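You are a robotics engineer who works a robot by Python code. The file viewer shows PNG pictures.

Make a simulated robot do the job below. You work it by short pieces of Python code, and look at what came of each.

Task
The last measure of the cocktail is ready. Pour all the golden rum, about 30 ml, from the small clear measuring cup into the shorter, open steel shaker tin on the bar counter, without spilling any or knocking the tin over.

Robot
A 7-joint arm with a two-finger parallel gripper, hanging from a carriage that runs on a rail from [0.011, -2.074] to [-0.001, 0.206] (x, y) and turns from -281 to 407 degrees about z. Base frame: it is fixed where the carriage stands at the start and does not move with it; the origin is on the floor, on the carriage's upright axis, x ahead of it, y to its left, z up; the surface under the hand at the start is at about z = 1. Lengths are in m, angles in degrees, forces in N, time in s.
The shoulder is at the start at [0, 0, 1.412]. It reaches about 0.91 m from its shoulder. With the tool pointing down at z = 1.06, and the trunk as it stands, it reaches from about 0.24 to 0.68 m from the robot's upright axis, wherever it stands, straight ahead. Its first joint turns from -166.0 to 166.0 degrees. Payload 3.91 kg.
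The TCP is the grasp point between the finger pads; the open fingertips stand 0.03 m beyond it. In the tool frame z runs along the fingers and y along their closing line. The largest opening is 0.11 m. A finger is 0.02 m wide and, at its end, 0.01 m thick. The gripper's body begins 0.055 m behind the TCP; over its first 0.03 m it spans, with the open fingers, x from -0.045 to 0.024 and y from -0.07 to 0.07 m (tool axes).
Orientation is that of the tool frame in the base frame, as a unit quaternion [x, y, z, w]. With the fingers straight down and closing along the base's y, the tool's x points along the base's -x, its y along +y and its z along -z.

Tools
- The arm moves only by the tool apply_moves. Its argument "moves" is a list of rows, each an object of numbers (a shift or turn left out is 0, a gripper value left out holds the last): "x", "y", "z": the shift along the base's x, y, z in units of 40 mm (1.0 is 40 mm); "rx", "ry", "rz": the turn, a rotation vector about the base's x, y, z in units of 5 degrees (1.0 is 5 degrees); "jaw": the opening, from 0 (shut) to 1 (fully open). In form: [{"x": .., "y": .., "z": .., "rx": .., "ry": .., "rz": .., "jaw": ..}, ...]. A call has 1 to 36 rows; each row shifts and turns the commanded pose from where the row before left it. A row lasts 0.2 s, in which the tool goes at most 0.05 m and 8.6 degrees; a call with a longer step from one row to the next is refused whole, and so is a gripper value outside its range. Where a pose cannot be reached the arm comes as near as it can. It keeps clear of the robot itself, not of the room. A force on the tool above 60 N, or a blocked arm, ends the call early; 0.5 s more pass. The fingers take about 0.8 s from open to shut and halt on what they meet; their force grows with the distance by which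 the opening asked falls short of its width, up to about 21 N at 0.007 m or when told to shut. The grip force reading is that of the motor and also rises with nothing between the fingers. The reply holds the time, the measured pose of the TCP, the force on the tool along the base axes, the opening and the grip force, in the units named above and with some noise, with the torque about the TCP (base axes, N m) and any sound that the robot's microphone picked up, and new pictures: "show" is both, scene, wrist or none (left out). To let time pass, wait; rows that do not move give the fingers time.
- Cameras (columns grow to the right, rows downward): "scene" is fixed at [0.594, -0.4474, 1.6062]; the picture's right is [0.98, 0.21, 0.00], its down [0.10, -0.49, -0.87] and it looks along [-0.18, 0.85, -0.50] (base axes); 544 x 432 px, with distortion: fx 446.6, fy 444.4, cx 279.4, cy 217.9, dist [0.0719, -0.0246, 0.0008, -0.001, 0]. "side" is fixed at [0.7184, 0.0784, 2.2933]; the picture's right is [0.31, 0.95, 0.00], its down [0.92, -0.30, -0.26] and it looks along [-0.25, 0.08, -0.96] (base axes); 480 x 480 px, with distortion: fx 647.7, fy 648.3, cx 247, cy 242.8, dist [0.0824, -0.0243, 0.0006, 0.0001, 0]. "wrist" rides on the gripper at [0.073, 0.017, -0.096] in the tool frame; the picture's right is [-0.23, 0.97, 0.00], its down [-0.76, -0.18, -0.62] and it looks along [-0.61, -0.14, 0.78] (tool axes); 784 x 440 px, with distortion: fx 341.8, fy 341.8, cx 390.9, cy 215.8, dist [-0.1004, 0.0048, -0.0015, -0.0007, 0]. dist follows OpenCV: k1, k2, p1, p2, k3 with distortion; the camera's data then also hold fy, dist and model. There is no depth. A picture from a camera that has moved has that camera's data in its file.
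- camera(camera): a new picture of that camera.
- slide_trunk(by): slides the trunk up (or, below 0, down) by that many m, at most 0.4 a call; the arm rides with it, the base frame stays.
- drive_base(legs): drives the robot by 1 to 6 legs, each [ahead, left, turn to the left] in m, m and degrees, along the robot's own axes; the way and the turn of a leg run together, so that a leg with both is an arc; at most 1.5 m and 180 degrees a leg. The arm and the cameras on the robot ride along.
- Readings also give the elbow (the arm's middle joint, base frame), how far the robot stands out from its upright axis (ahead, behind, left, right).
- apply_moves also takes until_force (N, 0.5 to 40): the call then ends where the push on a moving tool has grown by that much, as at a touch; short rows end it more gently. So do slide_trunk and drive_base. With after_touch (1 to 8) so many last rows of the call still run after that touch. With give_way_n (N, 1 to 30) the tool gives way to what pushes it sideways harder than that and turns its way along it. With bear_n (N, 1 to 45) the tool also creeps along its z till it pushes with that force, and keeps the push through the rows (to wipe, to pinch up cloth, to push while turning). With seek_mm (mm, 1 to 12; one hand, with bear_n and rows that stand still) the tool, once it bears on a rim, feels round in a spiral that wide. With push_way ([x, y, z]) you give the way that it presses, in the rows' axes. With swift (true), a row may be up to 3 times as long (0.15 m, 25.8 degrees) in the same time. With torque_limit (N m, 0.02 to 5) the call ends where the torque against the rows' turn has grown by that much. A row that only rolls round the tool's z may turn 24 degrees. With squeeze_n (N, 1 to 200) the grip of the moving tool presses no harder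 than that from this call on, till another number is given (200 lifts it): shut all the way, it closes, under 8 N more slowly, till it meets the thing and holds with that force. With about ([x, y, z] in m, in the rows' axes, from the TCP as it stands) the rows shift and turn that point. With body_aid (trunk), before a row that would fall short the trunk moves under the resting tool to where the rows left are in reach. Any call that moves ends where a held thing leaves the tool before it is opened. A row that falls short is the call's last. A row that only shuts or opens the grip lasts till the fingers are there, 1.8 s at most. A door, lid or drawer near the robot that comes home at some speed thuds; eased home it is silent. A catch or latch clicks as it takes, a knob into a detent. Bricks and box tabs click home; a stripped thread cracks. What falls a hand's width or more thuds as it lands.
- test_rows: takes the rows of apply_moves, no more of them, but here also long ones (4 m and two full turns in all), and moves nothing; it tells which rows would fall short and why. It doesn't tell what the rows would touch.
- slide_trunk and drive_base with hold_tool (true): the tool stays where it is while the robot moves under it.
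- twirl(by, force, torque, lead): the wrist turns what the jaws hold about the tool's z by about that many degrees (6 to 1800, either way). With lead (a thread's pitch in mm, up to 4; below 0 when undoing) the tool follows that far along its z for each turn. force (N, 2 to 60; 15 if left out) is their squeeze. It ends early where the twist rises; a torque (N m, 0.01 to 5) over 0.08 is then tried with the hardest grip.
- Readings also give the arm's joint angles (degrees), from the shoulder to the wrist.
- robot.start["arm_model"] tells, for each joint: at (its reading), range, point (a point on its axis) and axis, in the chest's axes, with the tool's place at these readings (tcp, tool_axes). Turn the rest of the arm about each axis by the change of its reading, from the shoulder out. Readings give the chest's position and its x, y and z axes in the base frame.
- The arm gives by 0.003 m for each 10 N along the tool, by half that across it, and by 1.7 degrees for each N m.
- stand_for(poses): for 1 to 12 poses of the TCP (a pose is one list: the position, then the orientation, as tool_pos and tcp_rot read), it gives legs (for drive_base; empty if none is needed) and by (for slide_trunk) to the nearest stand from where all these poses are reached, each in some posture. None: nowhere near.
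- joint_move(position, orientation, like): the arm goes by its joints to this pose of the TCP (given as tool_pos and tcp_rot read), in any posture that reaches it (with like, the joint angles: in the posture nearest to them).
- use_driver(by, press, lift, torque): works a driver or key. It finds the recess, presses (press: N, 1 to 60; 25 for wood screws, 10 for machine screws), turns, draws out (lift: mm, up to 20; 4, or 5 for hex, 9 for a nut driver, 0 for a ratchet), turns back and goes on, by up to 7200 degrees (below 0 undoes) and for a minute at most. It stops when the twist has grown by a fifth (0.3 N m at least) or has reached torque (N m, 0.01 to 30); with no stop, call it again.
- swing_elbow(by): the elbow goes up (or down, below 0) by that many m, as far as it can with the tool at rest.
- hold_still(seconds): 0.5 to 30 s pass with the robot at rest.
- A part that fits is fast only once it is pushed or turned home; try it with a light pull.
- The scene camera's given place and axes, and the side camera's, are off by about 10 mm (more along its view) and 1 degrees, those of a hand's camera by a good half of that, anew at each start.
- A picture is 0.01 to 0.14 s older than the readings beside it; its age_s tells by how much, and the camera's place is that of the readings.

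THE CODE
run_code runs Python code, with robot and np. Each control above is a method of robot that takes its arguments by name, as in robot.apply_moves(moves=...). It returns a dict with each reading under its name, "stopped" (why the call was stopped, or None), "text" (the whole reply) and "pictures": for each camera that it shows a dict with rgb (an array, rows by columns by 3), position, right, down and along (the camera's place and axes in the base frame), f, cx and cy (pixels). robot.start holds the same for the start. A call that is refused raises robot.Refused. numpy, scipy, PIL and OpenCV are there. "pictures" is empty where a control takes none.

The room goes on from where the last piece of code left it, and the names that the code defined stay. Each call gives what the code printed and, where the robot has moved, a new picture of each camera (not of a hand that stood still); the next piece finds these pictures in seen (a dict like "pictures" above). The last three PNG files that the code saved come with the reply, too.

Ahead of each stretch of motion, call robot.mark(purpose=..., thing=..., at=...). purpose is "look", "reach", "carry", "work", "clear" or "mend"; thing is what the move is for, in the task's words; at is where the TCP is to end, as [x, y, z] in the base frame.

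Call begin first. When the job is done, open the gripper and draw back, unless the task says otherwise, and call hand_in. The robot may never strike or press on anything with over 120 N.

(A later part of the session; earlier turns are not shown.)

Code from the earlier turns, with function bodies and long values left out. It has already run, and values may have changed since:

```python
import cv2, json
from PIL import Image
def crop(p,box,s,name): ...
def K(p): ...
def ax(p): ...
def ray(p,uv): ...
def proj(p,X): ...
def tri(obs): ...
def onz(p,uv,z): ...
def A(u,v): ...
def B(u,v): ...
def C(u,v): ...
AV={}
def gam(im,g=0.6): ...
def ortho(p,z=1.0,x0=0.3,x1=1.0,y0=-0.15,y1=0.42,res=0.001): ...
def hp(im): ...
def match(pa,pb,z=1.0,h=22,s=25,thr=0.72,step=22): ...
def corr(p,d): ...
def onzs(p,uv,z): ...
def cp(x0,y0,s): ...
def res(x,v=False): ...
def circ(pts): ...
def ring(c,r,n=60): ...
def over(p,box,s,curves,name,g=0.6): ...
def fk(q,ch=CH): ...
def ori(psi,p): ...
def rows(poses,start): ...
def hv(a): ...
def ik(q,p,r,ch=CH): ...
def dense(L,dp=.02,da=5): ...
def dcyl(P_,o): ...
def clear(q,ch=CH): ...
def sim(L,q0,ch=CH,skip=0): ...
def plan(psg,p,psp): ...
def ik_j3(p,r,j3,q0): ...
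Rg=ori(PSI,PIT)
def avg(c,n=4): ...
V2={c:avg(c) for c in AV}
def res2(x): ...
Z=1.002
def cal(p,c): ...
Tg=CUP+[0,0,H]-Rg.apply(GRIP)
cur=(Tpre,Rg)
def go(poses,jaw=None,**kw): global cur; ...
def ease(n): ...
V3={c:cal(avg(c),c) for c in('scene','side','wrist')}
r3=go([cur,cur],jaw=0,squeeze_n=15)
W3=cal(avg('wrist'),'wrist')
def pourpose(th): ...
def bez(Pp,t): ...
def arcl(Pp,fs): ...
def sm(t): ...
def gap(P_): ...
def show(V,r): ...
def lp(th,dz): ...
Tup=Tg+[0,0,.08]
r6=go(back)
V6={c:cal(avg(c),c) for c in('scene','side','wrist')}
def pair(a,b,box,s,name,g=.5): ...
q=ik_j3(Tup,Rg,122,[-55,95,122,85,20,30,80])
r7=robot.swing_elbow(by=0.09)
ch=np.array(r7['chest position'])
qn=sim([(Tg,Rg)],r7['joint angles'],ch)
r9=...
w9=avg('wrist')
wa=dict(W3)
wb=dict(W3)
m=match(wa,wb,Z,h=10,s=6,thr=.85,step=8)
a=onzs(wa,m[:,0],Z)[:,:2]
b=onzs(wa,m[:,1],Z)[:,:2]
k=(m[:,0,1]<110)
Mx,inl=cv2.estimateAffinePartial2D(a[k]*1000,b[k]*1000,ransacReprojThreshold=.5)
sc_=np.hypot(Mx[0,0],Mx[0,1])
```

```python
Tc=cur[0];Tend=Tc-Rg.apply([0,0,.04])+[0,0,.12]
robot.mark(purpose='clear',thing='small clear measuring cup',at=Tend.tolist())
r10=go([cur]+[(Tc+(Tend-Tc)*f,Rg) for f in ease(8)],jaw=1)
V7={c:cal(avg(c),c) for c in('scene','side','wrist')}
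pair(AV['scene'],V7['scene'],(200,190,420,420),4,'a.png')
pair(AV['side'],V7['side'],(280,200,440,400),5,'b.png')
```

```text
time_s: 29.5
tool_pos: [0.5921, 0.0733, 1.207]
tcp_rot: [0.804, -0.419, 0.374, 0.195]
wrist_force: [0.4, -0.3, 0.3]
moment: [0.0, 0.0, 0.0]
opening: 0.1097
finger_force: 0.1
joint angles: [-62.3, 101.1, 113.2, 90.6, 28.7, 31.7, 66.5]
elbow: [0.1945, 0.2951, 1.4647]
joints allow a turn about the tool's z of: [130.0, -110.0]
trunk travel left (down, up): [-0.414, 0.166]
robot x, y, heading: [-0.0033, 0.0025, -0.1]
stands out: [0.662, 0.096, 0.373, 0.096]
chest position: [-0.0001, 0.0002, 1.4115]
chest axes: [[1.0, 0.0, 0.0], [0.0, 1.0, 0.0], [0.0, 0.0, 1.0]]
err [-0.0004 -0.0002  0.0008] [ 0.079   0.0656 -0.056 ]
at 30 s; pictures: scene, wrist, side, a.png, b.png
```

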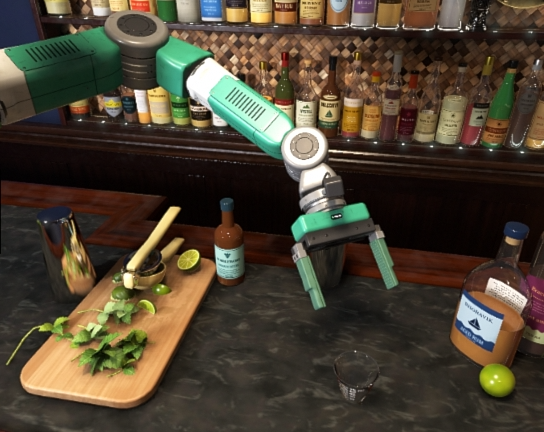

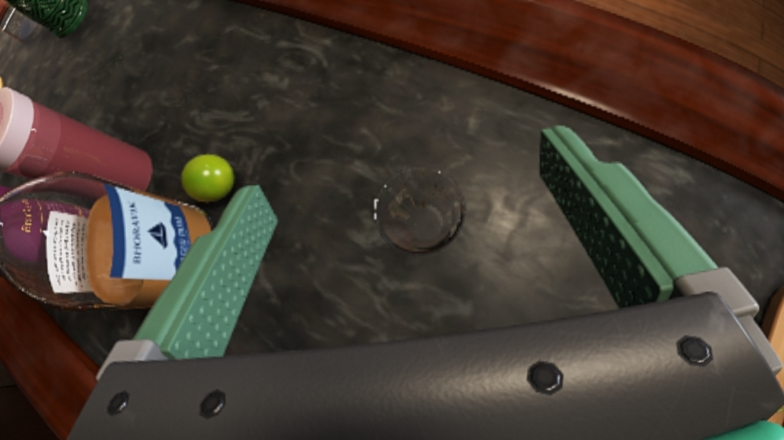

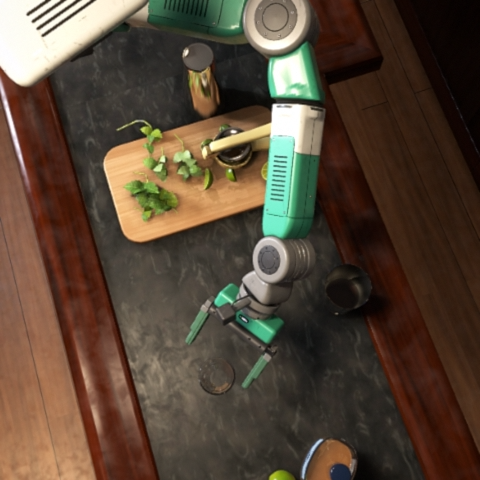

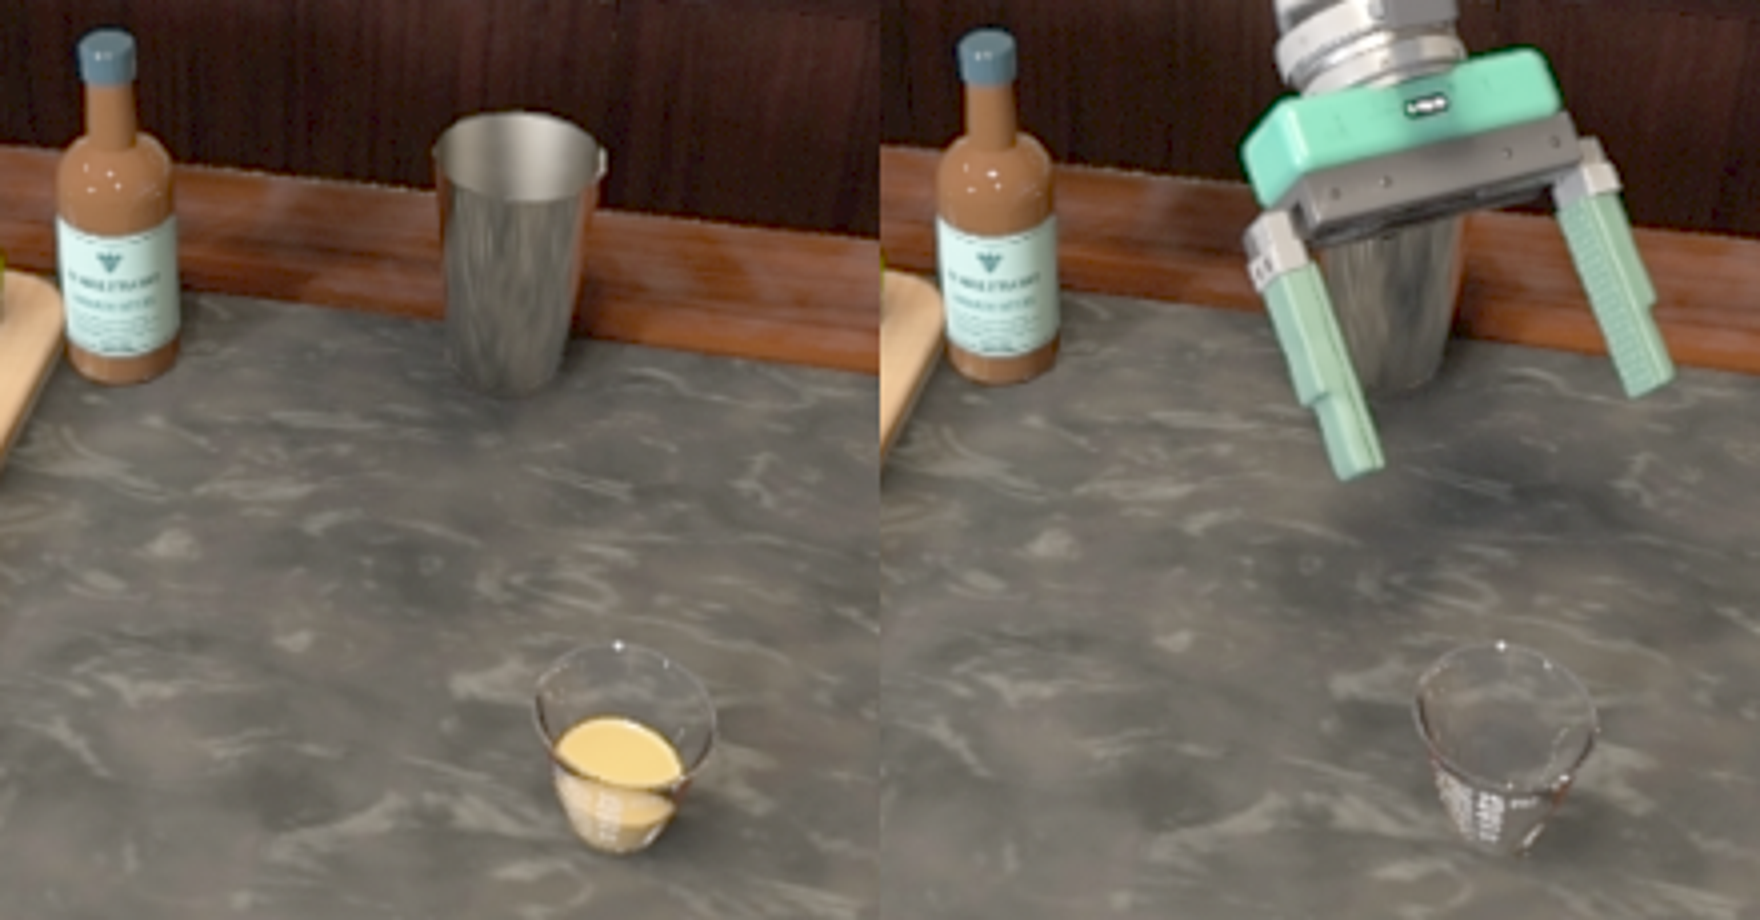

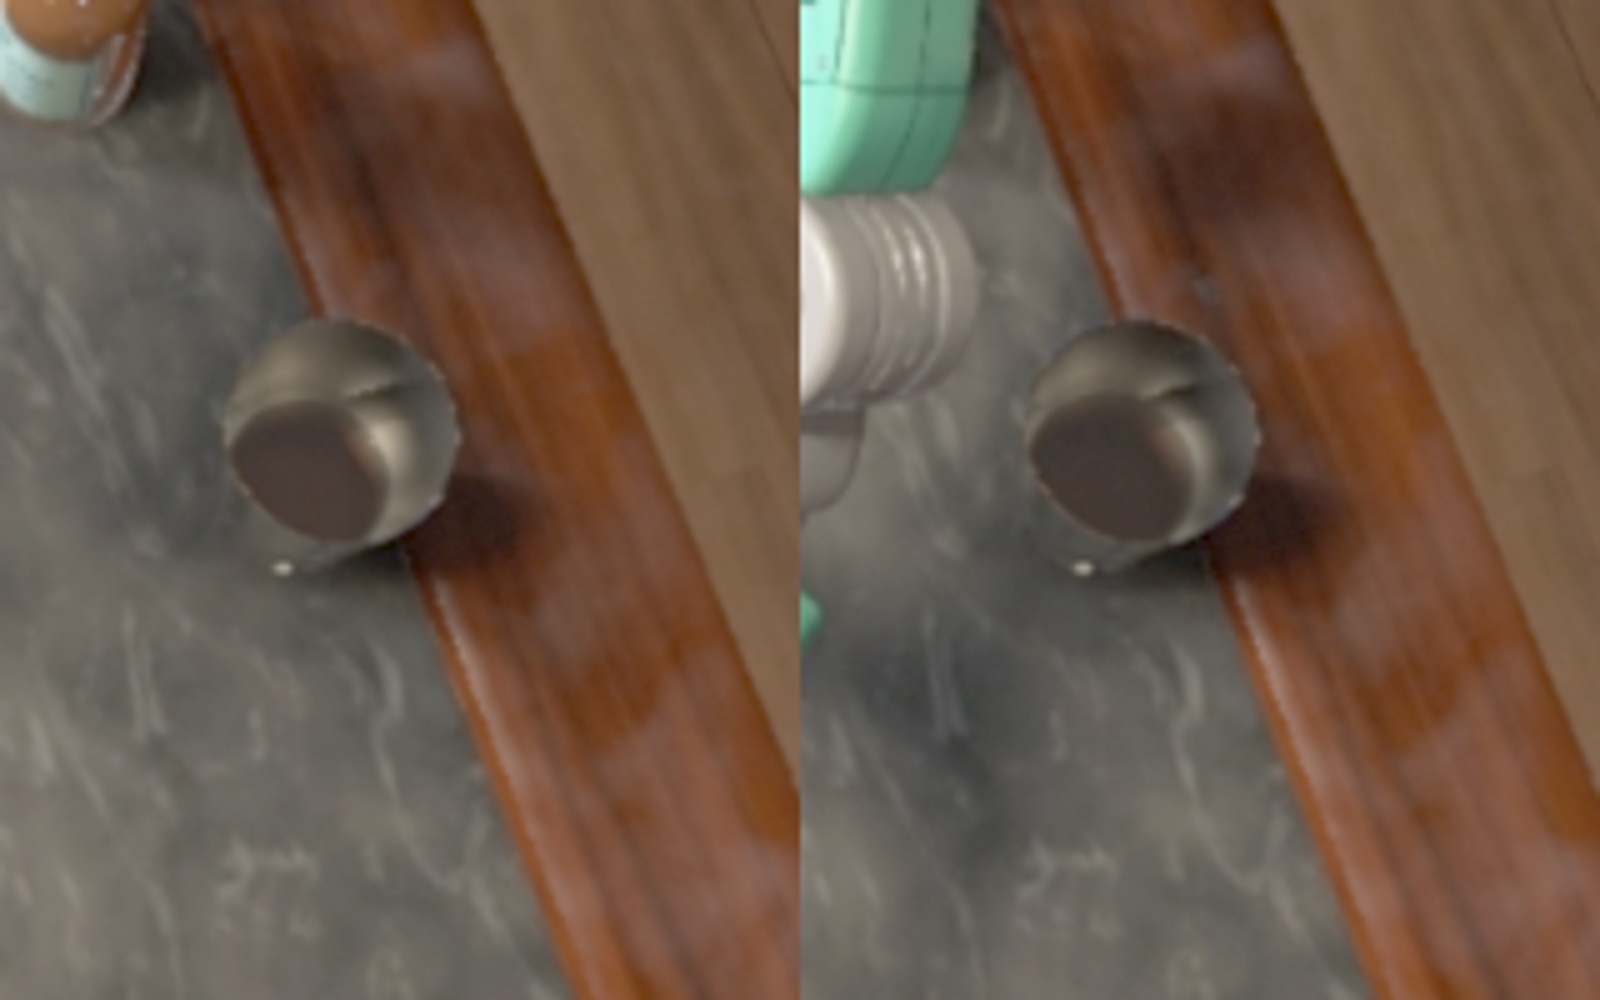

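```python
x0,y0,x1,y1=340,240,385,280
im=np.hstack([gam(v['side']['rgb'],.6)[y0:y1,x0:x1] for v in(AV,V2,V3,V6,V7)])
Image.fromarray(im).resize((im.shape[1]*8,im.shape[0]*8),Image.BICUBIC).save('a.png')
d=V7['side']['rgb'].astype(float)-V2['side']['rgb'].astype(float)
crop(np.clip(128+5*d,0,255).astype(np.uint8),(300,225,410,335),8,'b.png')
print(onz(V7['side'],(361,257.5),1.02),onz(V7['side'],(366,257.5),1.02))
```

```text
[0.4769 0.3916 1.02  ] [0.48   0.4012 1.02  ]
at 30 s; pictures: a.png, b.png
```

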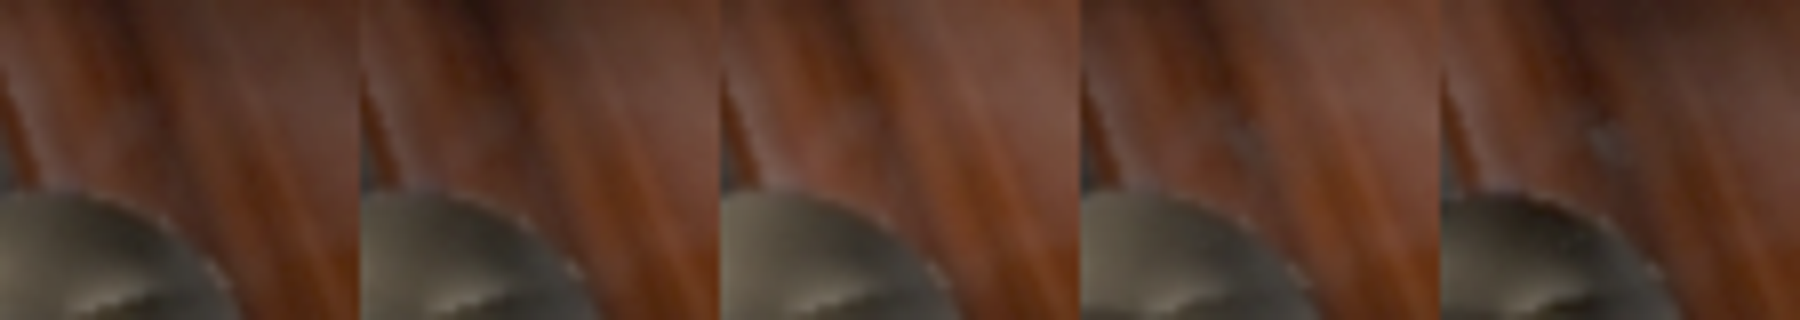

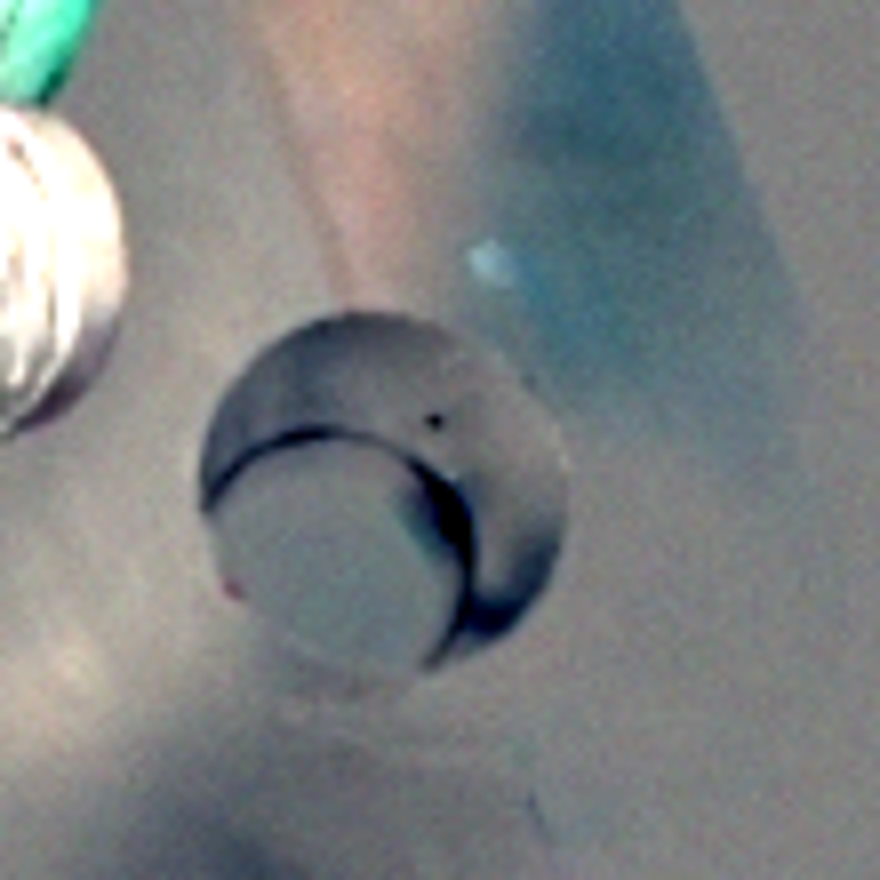

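Request:
hand_in()

```text
Handed in.
```

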